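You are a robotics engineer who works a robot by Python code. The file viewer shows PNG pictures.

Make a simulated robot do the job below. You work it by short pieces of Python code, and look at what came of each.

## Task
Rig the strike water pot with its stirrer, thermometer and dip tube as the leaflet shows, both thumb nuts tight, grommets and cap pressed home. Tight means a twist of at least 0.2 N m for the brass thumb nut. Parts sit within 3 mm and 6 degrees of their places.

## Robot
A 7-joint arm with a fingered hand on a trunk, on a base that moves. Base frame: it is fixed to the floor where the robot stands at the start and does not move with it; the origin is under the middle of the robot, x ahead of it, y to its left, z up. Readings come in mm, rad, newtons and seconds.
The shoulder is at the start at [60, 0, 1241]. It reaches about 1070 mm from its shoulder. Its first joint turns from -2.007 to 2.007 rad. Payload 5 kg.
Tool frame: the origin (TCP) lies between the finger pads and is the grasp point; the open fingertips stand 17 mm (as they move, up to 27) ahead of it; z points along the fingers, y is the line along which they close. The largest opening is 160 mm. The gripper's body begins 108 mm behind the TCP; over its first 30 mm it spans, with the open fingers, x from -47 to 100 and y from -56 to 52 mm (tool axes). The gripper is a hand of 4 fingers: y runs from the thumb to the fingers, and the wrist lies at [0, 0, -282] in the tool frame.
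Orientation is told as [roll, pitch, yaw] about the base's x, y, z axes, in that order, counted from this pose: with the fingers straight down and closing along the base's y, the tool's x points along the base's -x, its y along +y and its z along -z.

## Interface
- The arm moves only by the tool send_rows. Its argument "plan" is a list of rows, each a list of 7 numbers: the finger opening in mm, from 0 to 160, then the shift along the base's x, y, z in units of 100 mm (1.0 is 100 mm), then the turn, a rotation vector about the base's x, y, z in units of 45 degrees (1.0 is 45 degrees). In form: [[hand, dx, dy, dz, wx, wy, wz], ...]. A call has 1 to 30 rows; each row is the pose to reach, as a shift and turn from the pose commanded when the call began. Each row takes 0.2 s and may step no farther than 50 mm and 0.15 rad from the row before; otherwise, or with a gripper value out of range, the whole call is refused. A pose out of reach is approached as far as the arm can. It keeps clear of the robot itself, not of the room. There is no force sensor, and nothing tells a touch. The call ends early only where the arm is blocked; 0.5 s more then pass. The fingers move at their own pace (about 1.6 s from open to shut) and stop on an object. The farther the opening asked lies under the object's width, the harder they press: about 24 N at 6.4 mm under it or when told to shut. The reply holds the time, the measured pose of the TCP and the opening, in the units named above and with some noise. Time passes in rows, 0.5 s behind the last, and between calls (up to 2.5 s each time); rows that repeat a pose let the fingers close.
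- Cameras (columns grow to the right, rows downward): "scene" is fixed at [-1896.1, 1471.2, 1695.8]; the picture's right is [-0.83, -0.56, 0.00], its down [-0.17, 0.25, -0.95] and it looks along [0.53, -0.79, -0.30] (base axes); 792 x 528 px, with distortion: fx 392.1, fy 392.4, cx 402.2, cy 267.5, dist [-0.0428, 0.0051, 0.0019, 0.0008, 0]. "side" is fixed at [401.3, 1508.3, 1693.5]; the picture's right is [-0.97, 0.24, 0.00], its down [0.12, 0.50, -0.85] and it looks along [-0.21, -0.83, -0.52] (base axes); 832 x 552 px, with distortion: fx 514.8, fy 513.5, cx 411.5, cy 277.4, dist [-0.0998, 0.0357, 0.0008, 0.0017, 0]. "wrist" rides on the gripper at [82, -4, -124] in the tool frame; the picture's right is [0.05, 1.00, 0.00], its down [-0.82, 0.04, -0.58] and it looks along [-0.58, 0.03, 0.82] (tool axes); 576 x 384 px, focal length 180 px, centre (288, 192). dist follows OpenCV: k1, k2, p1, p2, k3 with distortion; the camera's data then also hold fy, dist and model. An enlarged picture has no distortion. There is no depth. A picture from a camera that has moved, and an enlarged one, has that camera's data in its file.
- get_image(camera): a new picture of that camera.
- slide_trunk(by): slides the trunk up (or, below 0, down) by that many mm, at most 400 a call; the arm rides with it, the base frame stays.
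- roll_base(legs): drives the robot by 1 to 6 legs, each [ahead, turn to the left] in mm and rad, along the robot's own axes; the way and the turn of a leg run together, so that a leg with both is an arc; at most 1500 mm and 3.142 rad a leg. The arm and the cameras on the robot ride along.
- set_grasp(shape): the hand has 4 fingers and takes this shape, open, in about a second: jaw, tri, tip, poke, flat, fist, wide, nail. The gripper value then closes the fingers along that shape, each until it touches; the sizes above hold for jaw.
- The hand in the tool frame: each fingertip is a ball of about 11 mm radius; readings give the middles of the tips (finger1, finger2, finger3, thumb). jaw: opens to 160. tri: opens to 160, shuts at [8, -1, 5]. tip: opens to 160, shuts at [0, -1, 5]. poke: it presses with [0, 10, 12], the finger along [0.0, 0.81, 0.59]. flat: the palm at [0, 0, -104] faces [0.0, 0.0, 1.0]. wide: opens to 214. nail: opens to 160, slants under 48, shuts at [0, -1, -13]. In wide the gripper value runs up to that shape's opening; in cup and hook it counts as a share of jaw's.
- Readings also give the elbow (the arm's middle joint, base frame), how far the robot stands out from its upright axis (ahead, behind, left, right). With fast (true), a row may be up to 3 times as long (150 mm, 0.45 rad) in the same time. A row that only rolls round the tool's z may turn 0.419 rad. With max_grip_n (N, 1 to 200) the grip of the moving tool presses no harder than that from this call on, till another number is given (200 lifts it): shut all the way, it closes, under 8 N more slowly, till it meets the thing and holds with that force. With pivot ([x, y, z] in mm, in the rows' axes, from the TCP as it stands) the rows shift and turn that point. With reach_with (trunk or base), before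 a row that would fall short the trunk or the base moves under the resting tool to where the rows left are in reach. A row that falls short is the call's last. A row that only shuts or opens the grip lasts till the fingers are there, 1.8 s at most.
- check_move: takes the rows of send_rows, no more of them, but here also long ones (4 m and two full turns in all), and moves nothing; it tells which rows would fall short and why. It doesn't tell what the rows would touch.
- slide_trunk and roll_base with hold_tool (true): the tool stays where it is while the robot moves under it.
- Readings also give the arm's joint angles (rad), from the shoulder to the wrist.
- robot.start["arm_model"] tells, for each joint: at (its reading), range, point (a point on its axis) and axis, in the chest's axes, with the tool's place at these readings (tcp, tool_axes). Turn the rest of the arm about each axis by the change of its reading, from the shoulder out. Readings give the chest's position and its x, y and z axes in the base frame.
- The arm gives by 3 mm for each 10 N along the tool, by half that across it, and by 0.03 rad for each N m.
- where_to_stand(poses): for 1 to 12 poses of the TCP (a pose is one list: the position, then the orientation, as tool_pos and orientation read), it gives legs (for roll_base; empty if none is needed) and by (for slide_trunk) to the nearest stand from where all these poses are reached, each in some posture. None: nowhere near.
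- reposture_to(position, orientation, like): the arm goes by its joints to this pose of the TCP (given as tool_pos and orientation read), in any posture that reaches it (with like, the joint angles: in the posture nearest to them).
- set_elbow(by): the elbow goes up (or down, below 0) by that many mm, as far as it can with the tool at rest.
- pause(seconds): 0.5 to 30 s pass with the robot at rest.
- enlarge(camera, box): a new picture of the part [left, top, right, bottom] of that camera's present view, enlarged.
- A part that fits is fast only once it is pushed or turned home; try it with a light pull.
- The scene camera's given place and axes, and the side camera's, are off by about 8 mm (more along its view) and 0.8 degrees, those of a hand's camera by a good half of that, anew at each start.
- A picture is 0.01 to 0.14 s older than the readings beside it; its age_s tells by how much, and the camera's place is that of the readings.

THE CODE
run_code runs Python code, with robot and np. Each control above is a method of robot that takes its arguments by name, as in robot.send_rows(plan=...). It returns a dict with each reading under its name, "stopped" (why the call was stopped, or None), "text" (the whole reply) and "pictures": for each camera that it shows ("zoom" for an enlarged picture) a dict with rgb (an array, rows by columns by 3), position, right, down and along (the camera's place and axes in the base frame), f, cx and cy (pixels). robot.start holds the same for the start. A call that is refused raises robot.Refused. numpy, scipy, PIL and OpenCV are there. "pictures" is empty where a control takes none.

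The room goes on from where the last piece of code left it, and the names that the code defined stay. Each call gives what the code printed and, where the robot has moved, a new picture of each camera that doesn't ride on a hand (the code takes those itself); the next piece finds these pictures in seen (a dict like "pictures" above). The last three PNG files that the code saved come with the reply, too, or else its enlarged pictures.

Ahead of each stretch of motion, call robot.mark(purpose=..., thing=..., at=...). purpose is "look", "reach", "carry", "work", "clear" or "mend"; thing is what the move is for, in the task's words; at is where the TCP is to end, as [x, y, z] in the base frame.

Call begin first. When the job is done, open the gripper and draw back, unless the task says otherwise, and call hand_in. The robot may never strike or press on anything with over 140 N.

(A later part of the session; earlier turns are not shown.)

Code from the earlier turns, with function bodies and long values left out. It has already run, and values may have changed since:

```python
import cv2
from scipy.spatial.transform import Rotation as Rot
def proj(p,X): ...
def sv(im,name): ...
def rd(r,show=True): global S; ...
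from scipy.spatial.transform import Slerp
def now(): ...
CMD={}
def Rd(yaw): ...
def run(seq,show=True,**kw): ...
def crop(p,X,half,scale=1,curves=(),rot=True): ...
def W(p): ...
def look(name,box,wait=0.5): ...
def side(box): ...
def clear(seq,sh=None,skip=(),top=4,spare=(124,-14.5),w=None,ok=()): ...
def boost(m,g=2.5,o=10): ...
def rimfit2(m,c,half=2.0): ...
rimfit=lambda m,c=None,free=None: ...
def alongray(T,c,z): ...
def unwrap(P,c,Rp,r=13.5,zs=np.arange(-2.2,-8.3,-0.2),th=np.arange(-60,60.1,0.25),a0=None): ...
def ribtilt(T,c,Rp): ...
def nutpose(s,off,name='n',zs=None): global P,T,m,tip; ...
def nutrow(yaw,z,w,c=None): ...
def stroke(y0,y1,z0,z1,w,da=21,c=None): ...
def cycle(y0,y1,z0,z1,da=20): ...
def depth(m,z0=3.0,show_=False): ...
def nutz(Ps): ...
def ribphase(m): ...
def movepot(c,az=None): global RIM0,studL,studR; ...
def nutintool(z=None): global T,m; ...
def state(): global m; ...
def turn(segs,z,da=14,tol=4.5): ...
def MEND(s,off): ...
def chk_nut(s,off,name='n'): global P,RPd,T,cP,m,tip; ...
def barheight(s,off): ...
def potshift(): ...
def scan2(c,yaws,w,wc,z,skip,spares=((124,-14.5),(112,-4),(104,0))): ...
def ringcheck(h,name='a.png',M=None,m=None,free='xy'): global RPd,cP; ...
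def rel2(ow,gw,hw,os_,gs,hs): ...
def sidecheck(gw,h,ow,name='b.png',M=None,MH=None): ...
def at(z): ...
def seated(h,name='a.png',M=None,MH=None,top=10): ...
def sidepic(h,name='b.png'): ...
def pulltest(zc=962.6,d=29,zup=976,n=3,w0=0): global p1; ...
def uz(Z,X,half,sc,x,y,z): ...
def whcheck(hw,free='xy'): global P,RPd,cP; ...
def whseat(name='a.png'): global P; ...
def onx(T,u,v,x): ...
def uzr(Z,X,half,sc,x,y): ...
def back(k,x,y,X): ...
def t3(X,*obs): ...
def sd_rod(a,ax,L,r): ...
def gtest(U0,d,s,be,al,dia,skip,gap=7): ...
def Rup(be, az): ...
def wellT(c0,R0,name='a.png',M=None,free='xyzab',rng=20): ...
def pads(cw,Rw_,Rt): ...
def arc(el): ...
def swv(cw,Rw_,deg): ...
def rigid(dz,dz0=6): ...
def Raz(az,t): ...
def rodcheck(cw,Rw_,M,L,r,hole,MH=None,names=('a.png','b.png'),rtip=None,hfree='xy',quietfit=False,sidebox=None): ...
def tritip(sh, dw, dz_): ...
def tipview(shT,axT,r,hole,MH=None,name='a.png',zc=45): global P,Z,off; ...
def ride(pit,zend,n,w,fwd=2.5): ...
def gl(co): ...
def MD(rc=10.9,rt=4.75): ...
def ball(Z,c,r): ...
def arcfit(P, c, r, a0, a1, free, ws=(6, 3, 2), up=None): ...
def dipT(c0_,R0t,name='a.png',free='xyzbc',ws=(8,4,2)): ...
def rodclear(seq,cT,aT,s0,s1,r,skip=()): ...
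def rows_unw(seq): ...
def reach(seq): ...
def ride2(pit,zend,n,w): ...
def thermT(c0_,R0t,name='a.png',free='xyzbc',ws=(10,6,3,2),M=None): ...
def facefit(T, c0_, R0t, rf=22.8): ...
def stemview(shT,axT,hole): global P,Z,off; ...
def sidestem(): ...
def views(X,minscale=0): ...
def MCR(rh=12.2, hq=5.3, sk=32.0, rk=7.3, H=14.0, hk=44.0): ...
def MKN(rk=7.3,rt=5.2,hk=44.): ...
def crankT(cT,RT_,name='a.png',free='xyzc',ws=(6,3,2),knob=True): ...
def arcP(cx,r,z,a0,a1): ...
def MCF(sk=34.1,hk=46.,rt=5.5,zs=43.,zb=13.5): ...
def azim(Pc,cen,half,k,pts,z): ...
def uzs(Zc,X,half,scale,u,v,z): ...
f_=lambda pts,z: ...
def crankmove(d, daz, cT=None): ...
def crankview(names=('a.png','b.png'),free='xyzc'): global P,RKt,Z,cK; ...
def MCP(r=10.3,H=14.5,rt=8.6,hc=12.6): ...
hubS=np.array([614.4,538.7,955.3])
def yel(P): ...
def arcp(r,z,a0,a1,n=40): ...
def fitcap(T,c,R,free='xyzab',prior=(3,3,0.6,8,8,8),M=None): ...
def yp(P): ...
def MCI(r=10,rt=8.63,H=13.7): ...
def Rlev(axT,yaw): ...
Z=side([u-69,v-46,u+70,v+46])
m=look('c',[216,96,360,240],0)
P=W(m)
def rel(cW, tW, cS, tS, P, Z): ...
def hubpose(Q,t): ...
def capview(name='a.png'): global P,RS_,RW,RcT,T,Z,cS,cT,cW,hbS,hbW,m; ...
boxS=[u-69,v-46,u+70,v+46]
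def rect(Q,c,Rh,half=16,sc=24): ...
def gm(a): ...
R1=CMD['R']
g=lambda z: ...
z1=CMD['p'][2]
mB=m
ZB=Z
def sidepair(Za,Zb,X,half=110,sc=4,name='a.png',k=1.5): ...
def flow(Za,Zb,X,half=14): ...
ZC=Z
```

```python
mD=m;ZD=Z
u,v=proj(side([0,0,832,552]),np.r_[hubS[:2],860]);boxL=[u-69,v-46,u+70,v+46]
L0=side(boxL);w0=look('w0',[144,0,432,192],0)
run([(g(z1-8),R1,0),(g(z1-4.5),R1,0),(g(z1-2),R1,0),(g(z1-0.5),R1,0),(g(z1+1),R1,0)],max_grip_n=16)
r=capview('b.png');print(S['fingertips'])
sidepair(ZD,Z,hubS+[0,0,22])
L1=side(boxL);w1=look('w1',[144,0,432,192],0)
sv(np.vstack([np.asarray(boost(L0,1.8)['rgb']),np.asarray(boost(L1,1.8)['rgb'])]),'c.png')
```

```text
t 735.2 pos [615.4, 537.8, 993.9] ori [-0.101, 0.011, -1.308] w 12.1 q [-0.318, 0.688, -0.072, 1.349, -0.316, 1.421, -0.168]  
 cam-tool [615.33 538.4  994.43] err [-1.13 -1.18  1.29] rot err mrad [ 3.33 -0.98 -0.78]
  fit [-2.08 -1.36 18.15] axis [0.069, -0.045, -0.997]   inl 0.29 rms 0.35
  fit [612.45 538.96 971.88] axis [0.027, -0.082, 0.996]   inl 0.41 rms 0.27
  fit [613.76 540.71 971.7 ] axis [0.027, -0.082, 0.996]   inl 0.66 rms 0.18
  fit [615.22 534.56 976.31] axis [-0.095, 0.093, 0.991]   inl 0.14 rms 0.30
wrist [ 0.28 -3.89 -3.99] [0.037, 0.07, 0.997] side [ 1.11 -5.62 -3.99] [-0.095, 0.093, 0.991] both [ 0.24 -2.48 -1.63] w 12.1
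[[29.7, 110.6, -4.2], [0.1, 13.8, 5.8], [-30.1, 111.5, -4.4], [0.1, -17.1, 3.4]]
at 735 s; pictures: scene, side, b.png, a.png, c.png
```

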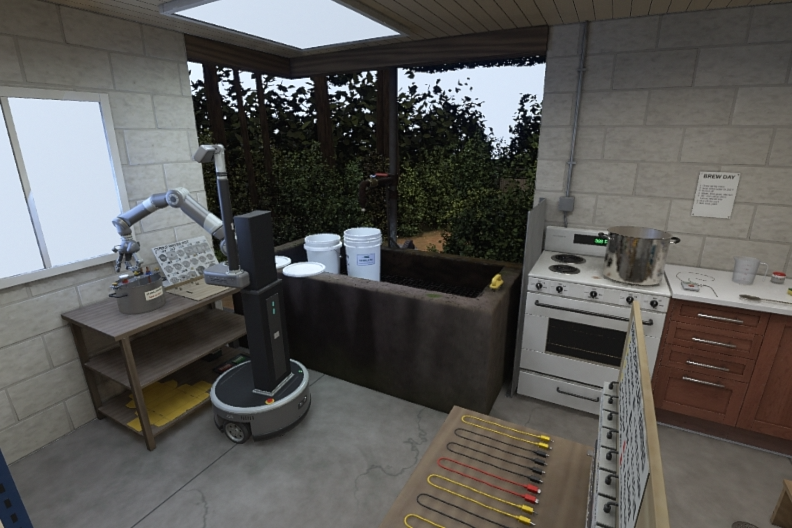

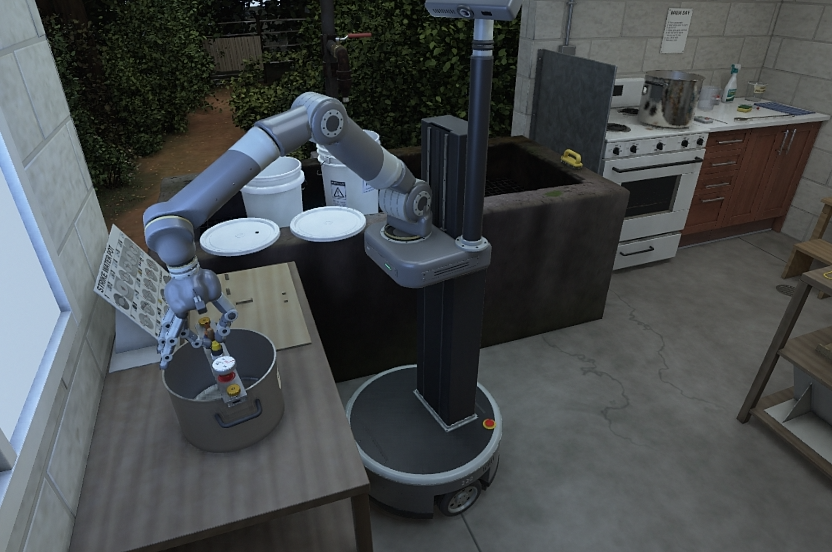

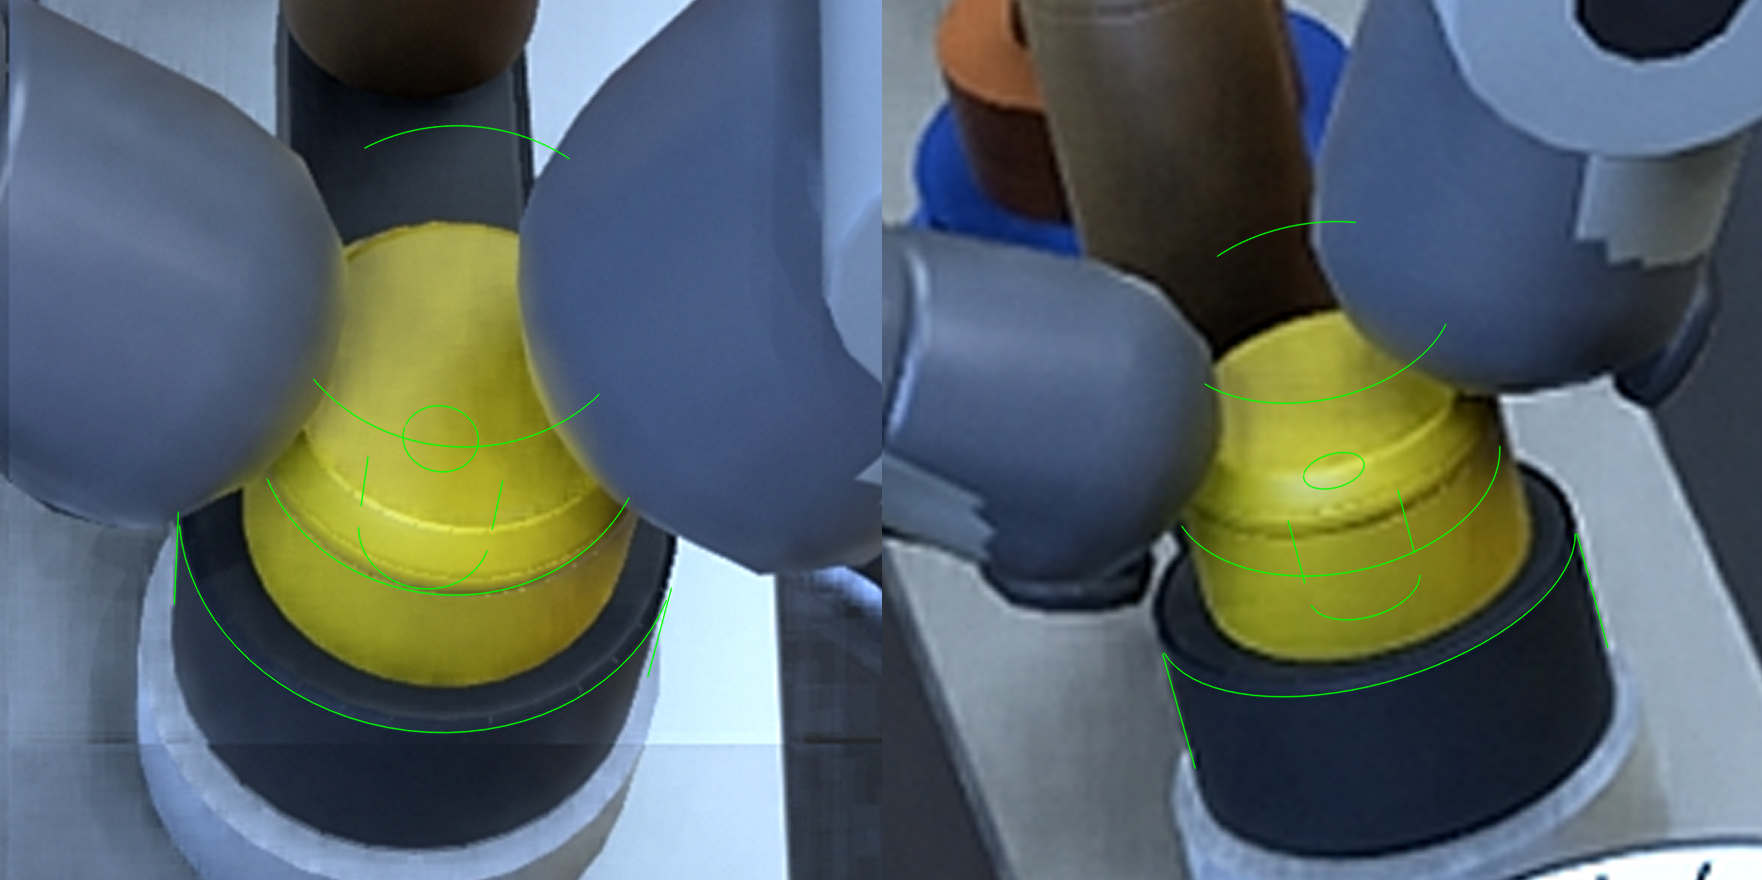

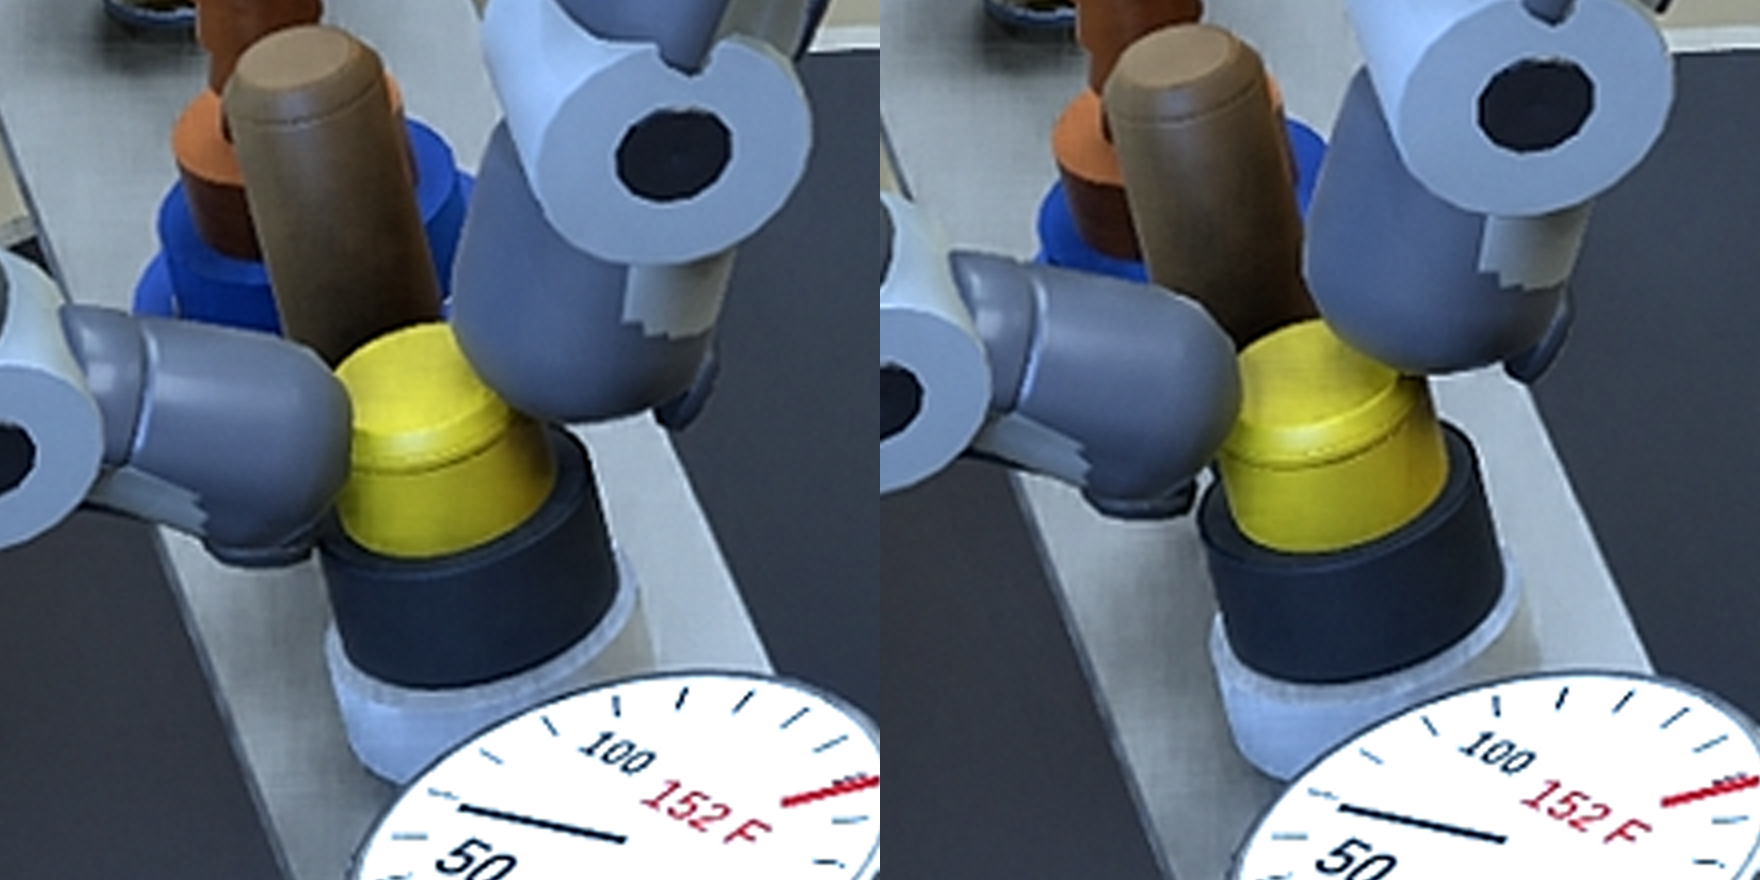

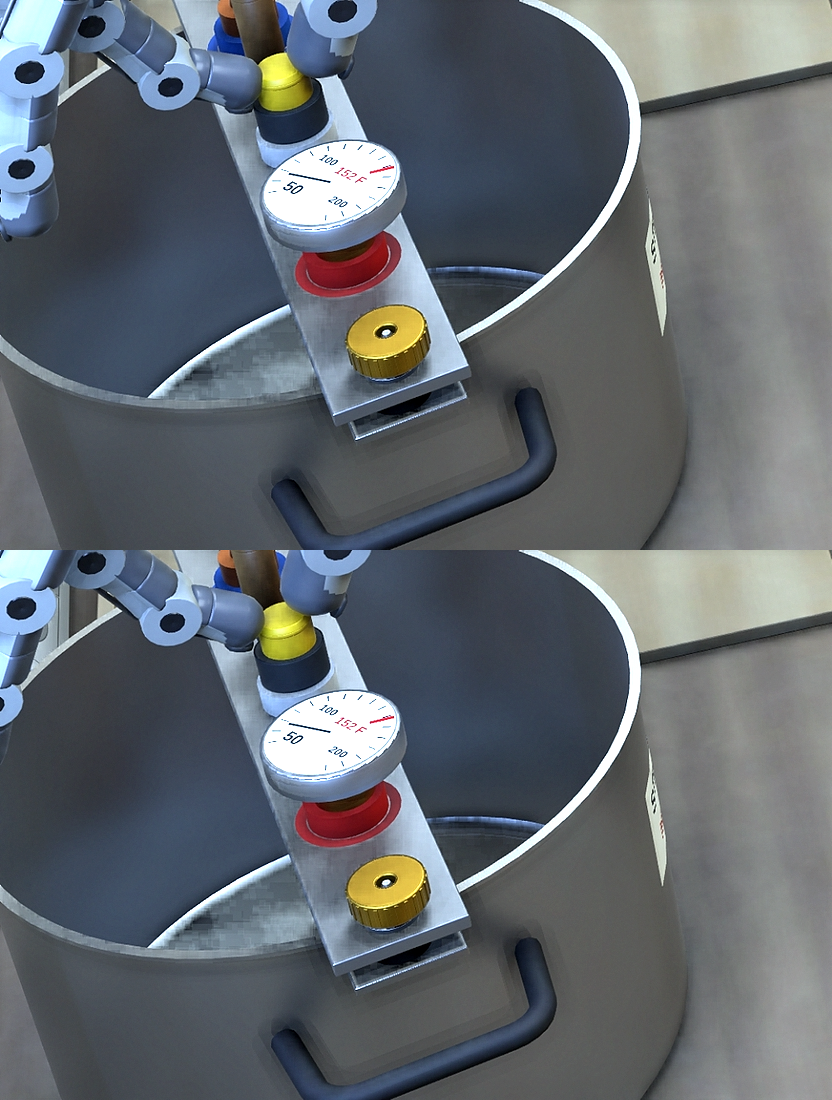

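```python
capB=g(z1-2.9)+R1@np.array([-0.2,-0.95,18.15]);print(capB)
R2=Rd(285);pb=capB-R2@np.array([-0.2,-1.2,0]);h=lambda z:np.r_[pb[:2],z]
Rm=Slerp([0,1],Rot.from_matrix([R1,R2]))(0.5).as_matrix()
seq=[(CMD['p'],R1,22),((CMD['p']+h(993))/2,Rm,30),(h(991),R2,30),(h(988.3),R2,29),(h(986.8),R2,27),(h(986.8),R2,19)]+[(h(986.8),R2,0)]*4
clear(seq[:5],top=5,skip=('shaft','cap'));clear([(h(986.8),R2,17)],top=5,spare=(95,4),skip=('shaft','cap'))
robot.mark(purpose='work',thing='yellow cap',at=h(990).round(1).tolist())
run(seq,max_grip_n=8);print(S['fingertips'])
mE=look('c',[216,96,360,240],0);ZE=side(boxS);wE=look('w',[144,0,432,192],0);pE=now()[0]
sv(np.hstack([crop(boost(W(mE),1.5),hubS+[0,0,20],220,2,[]),crop(boost(ZE,1.5),hubS+[0,0,22],110,4,[],rot=False)]),'a.png')
sv(np.ascontiguousarray(np.rot90(np.asarray(boost(wE,1.6)['rgb']),2)),'b.png')
```

```text
[613.79 538.81 971.28]
  clear: f2-hubS 3.9@4, th-hubS 4.7@4, f2-armS 9.8@4, th-armS 10.8@4, f2-gwhS 16.5@4
  clear: f2-hubS 0.3@0, th-hubS 1.4@0, f2-armS 5.8@0, th-armS 7.0@0, f2-gwhS 15.0@0
t 739.0 pos [614.9, 537.9, 986.6] ori [0.001, 0.001, -1.31] w 18.0 q [-0.349, 0.623, -0.084, 1.478, -0.283, 1.225, -0.068]  
 cam-tool [612.23 538.92 984.62] err [-2.66 -0.4  -2.18] rot err mrad [-1.59  0.08 -1.93]
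[[29.3, 105.4, 0.8], [0.1, 17.3, 5.0], [-30.7, 99.0, 3.4], [0.0, -21.0, 3.8]]
at 739 s; pictures: scene, side, a.png, b.png
```

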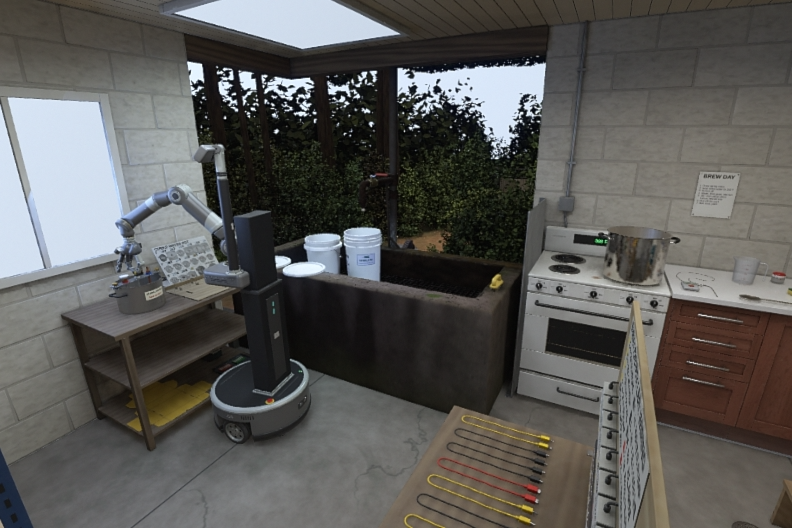

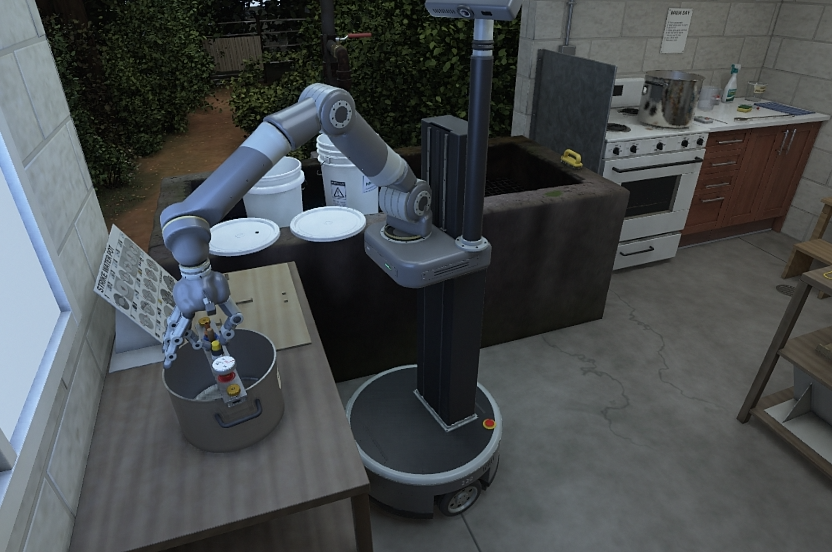

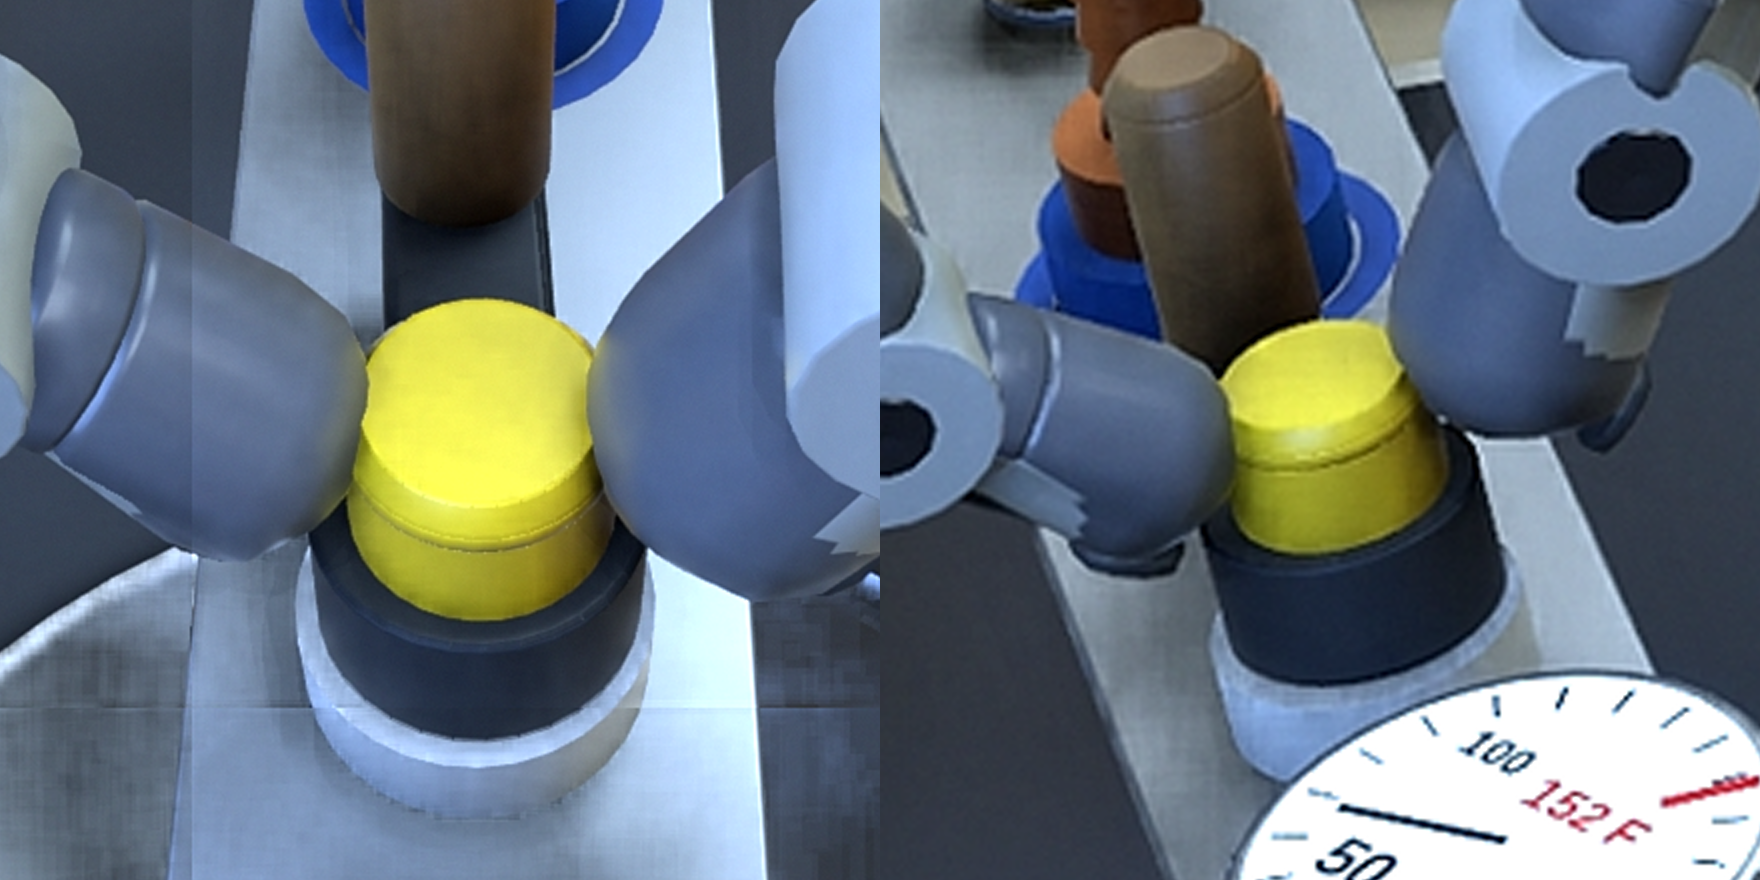

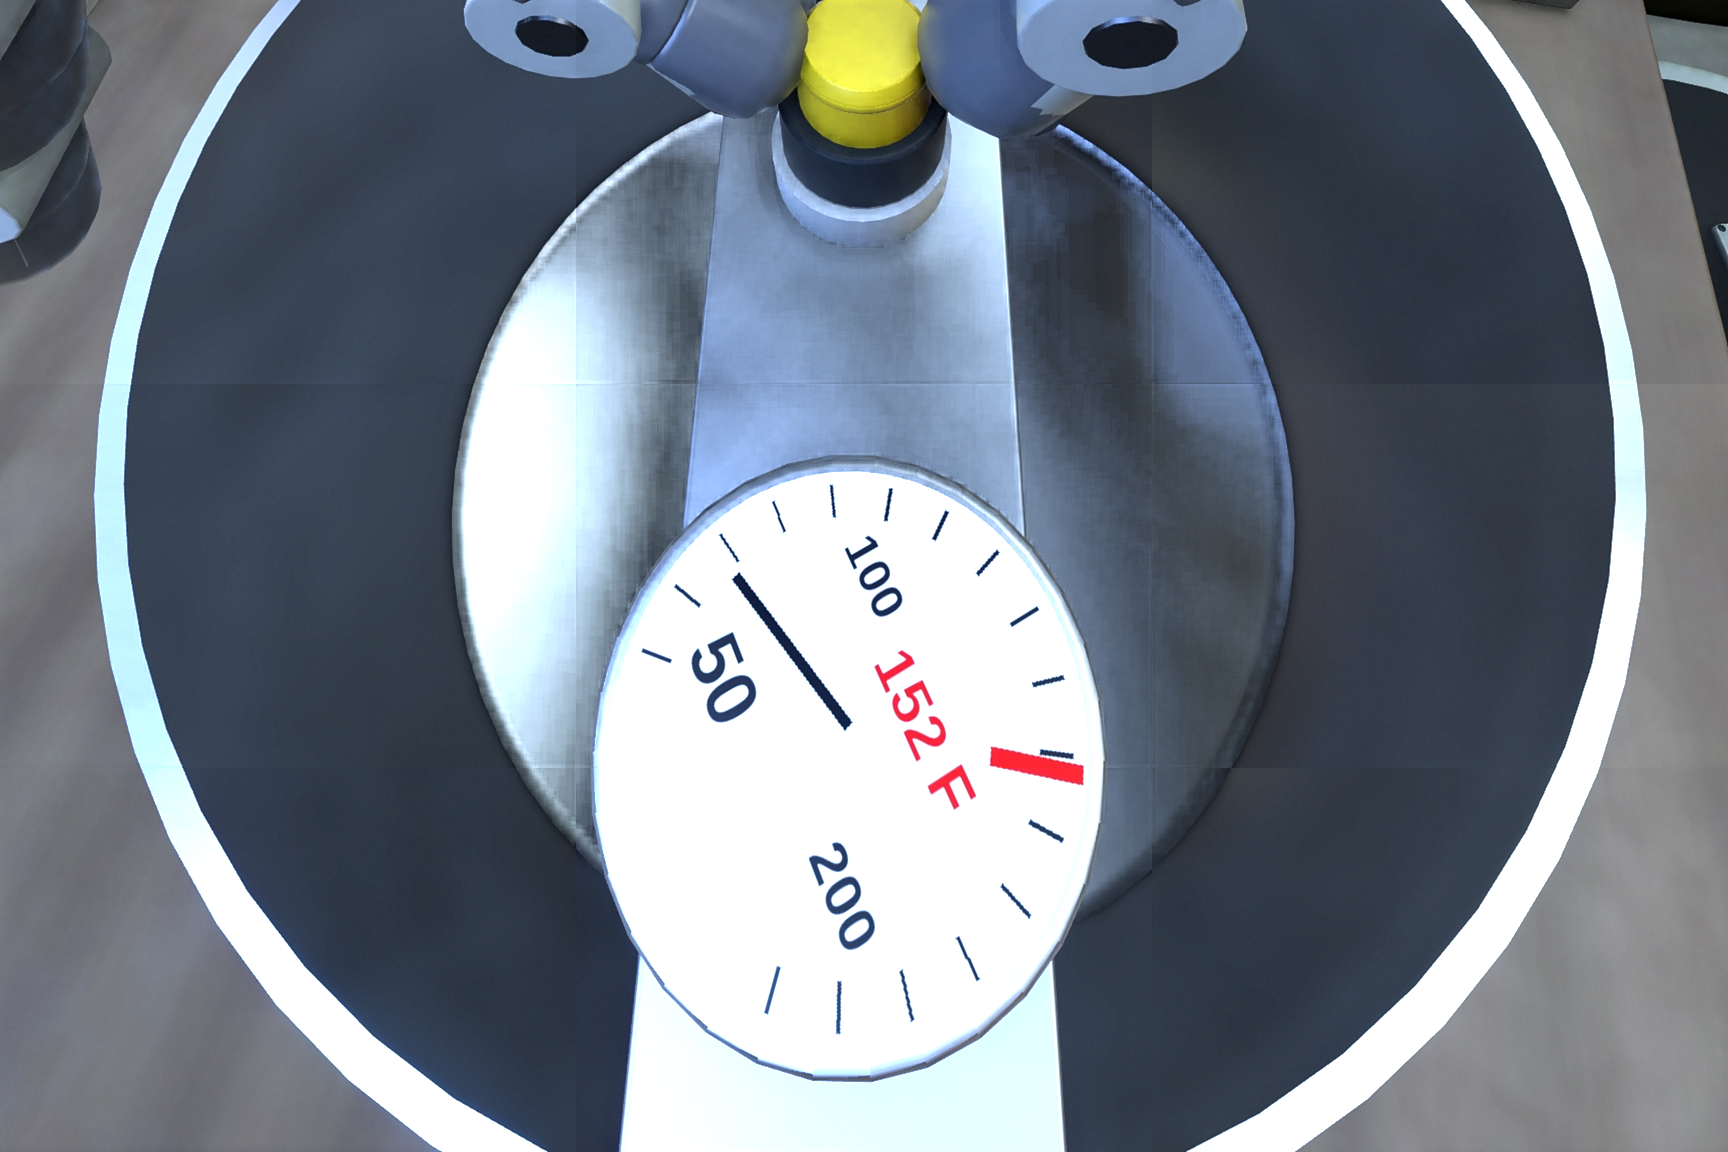

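```python
run([(h(987.8),R2,0),(h(989),R2,0),(h(990.3),R2,0)]);print(S['fingertips'])
mF=look('c',[216,96,360,240],0);ZF=side(boxS);pF=now()[0]
sidepair(ZE,ZF,hubS+[0,0,22])
sv(np.hstack([crop(boost(W(mE),1.5),hubS+[0,0,20],220,2,[]),crop(boost(W(mF),1.5),hubS+[0,0,20],220,2,[])]),'b.png')
def flowpx(Za,Zb,X,pts,half=9):
    a=cv2.cvtColor(crop(Za,X,110,1,[],rot=False),cv2.COLOR_RGB2GRAY).astype(np.float32);b=cv2.cvtColor(crop(Zb,X,110,1,[],rot=False),cv2.COLOR_RGB2GRAY).astype(np.float32)
    a=cv2.resize(a,None,fx=4,fy=4,interpolation=cv2.INTER_CUBIC);b=cv2.resize(b,None,fx=4,fy=4,interpolation=cv2.INTER_CUBIC)
    for n,(u,v,hf) in pts.items():
        t=a[v-hf:v+hf,u-hf:u+hf];s=45;l=max(u-hf-s,0);tp=max(v-hf-s,0);r=cv2.matchTemplate(b[tp:v+hf+s,l:u+hf+s],t,cv2.TM_CCOEFF_NORMED);_,mx,_,(x,y)=cv2.minMaxLoc(r)
        print('  %-8s right %.2f up %.2f mm (%.2f)'%(n,(x+l-u+hf)/4/2.365,-(y+tp-v+hf)/4/2.365/0.81,mx))
PT=dict(knuckle=(755,175,70),captop=(440,400,65),hubbot=(450,670,40),knob=(300,80,60),dial=(640,760,60),barb=(215,150,45),bush=(365,740,35))
flowpx(ZE,ZF,hubS+[0,0,22],PT)
```

```text
t 740.1 pos [614.8, 539.6, 990.5] ori [0.001, -0.001, -1.31] w 17.3 q [-0.351, 0.623, -0.084, 1.47, -0.286, 1.236, -0.072]  
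 cam-tool [613.23 539.06 988.03] err [-1.67 -0.25 -2.27] rot err mrad [-0.41  0.04 -2.02]
[[30.5, 101.0, 1.8], [-0.1, 16.4, 5.6], [-30.1, 94.5, 5.5], [0.3, -20.9, 4.7]]
  knuckle  right -1.48 up 1.83 mm (0.99)
  captop   right -0.85 up 0.39 mm (0.98)
  hubbot   right -0.85 up 0.26 mm (0.99)
  knob     right 0.42 up -0.26 mm (0.98)
  dial     right 0.00 up 0.00 mm (1.00)
  barb     right 0.11 up 0.00 mm (0.98)
  bush     right 0.00 up -0.13 mm (0.99)
at 740 s; pictures: scene, side, a.png, b.png
```

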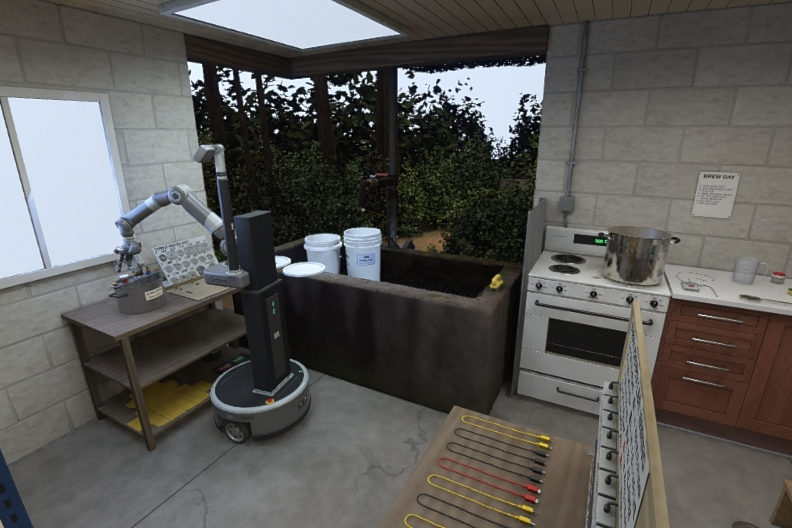

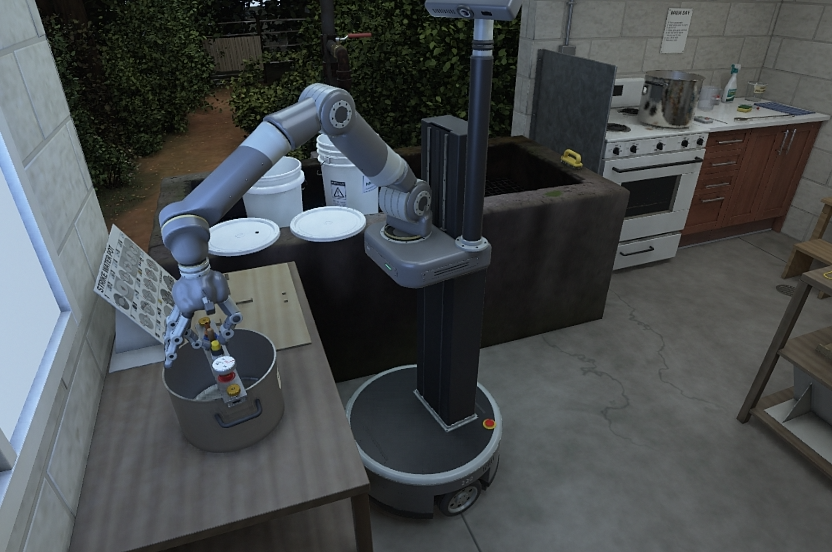

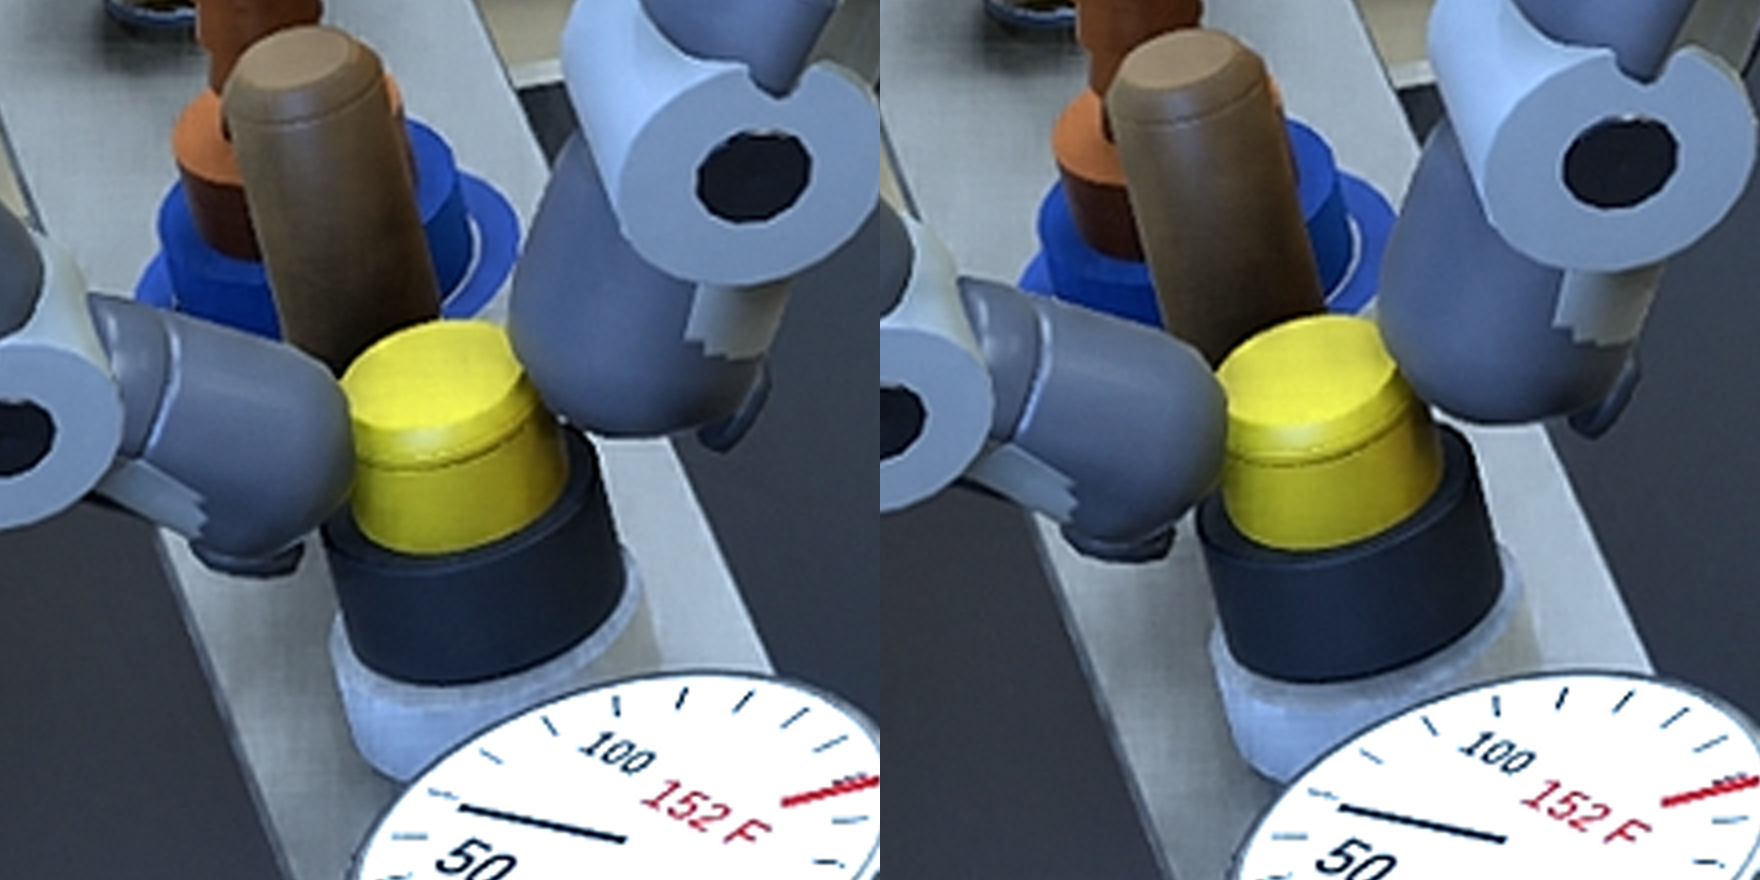

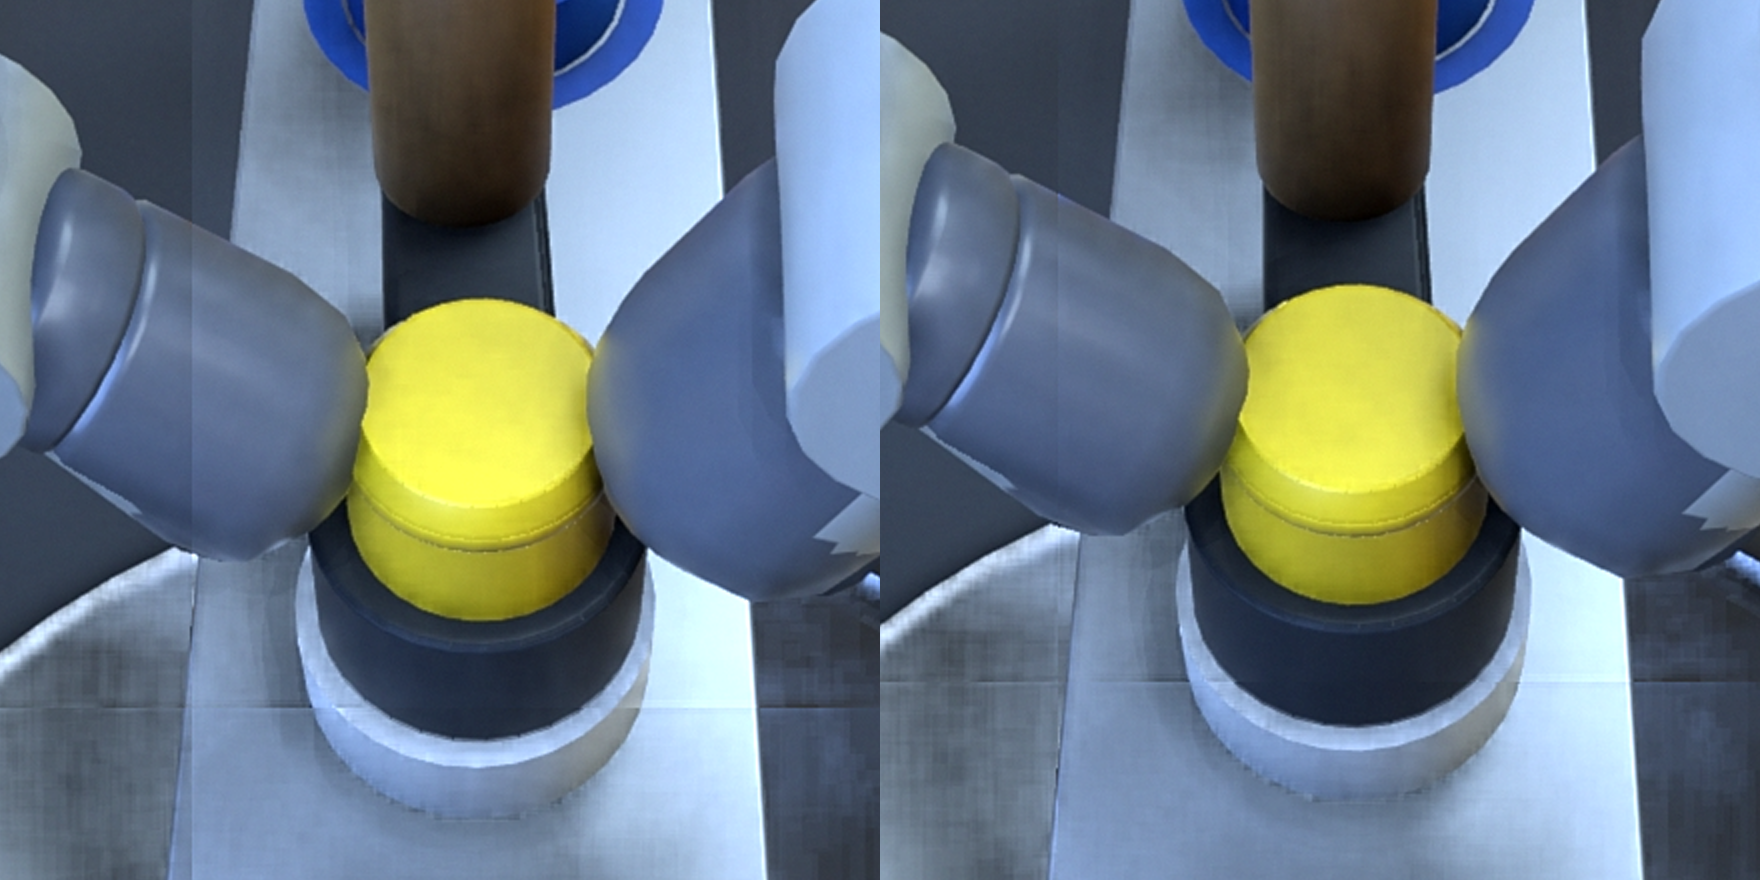

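```python
run([(h(991.3),R2,0),(h(992.3),R2,0)]);print(S['fingertips'])
mG2=look('c',[216,96,360,240],0);ZG=side(boxS)
sidepair(ZE,ZG,hubS+[0,0,22])
sv(np.hstack([crop(boost(W(mE),1.5),hubS+[0,0,20],220,2,[]),crop(boost(W(mG2),1.5),hubS+[0,0,20],220,2,[])]),'b.png')
flowpx(ZE,ZG,hubS+[0,0,22],PT)
```

```text
t 740.8 pos [614.5, 538.9, 991.6] ori [0.001, 0.001, -1.31] w 16.3 q [-0.349, 0.62, -0.084, 1.47, -0.288, 1.239, -0.073]  
 cam-tool [614.72 537.45 990.36] err [-0.18 -1.86 -1.94] rot err mrad [-2.99 -1.21 -1.55]
[[29.8, 99.0, 2.8], [-0.1, 16.4, 5.6], [-30.1, 94.5, 5.5], [0.3, -20.9, 4.7]]
  knuckle  right -2.43 up 4.18 mm (0.99)
  captop   right -1.59 up 2.61 mm (0.98)
  hubbot   right 1.06 up 1.57 mm (0.97)
  knob     right -0.42 up 1.70 mm (0.95)
  dial     right 0.00 up 0.00 mm (1.00)
  barb     right 0.00 up 0.00 mm (0.99)
  bush     right 0.00 up 0.00 mm (1.00)
at 741 s; pictures: scene, side, a.png, b.png
```

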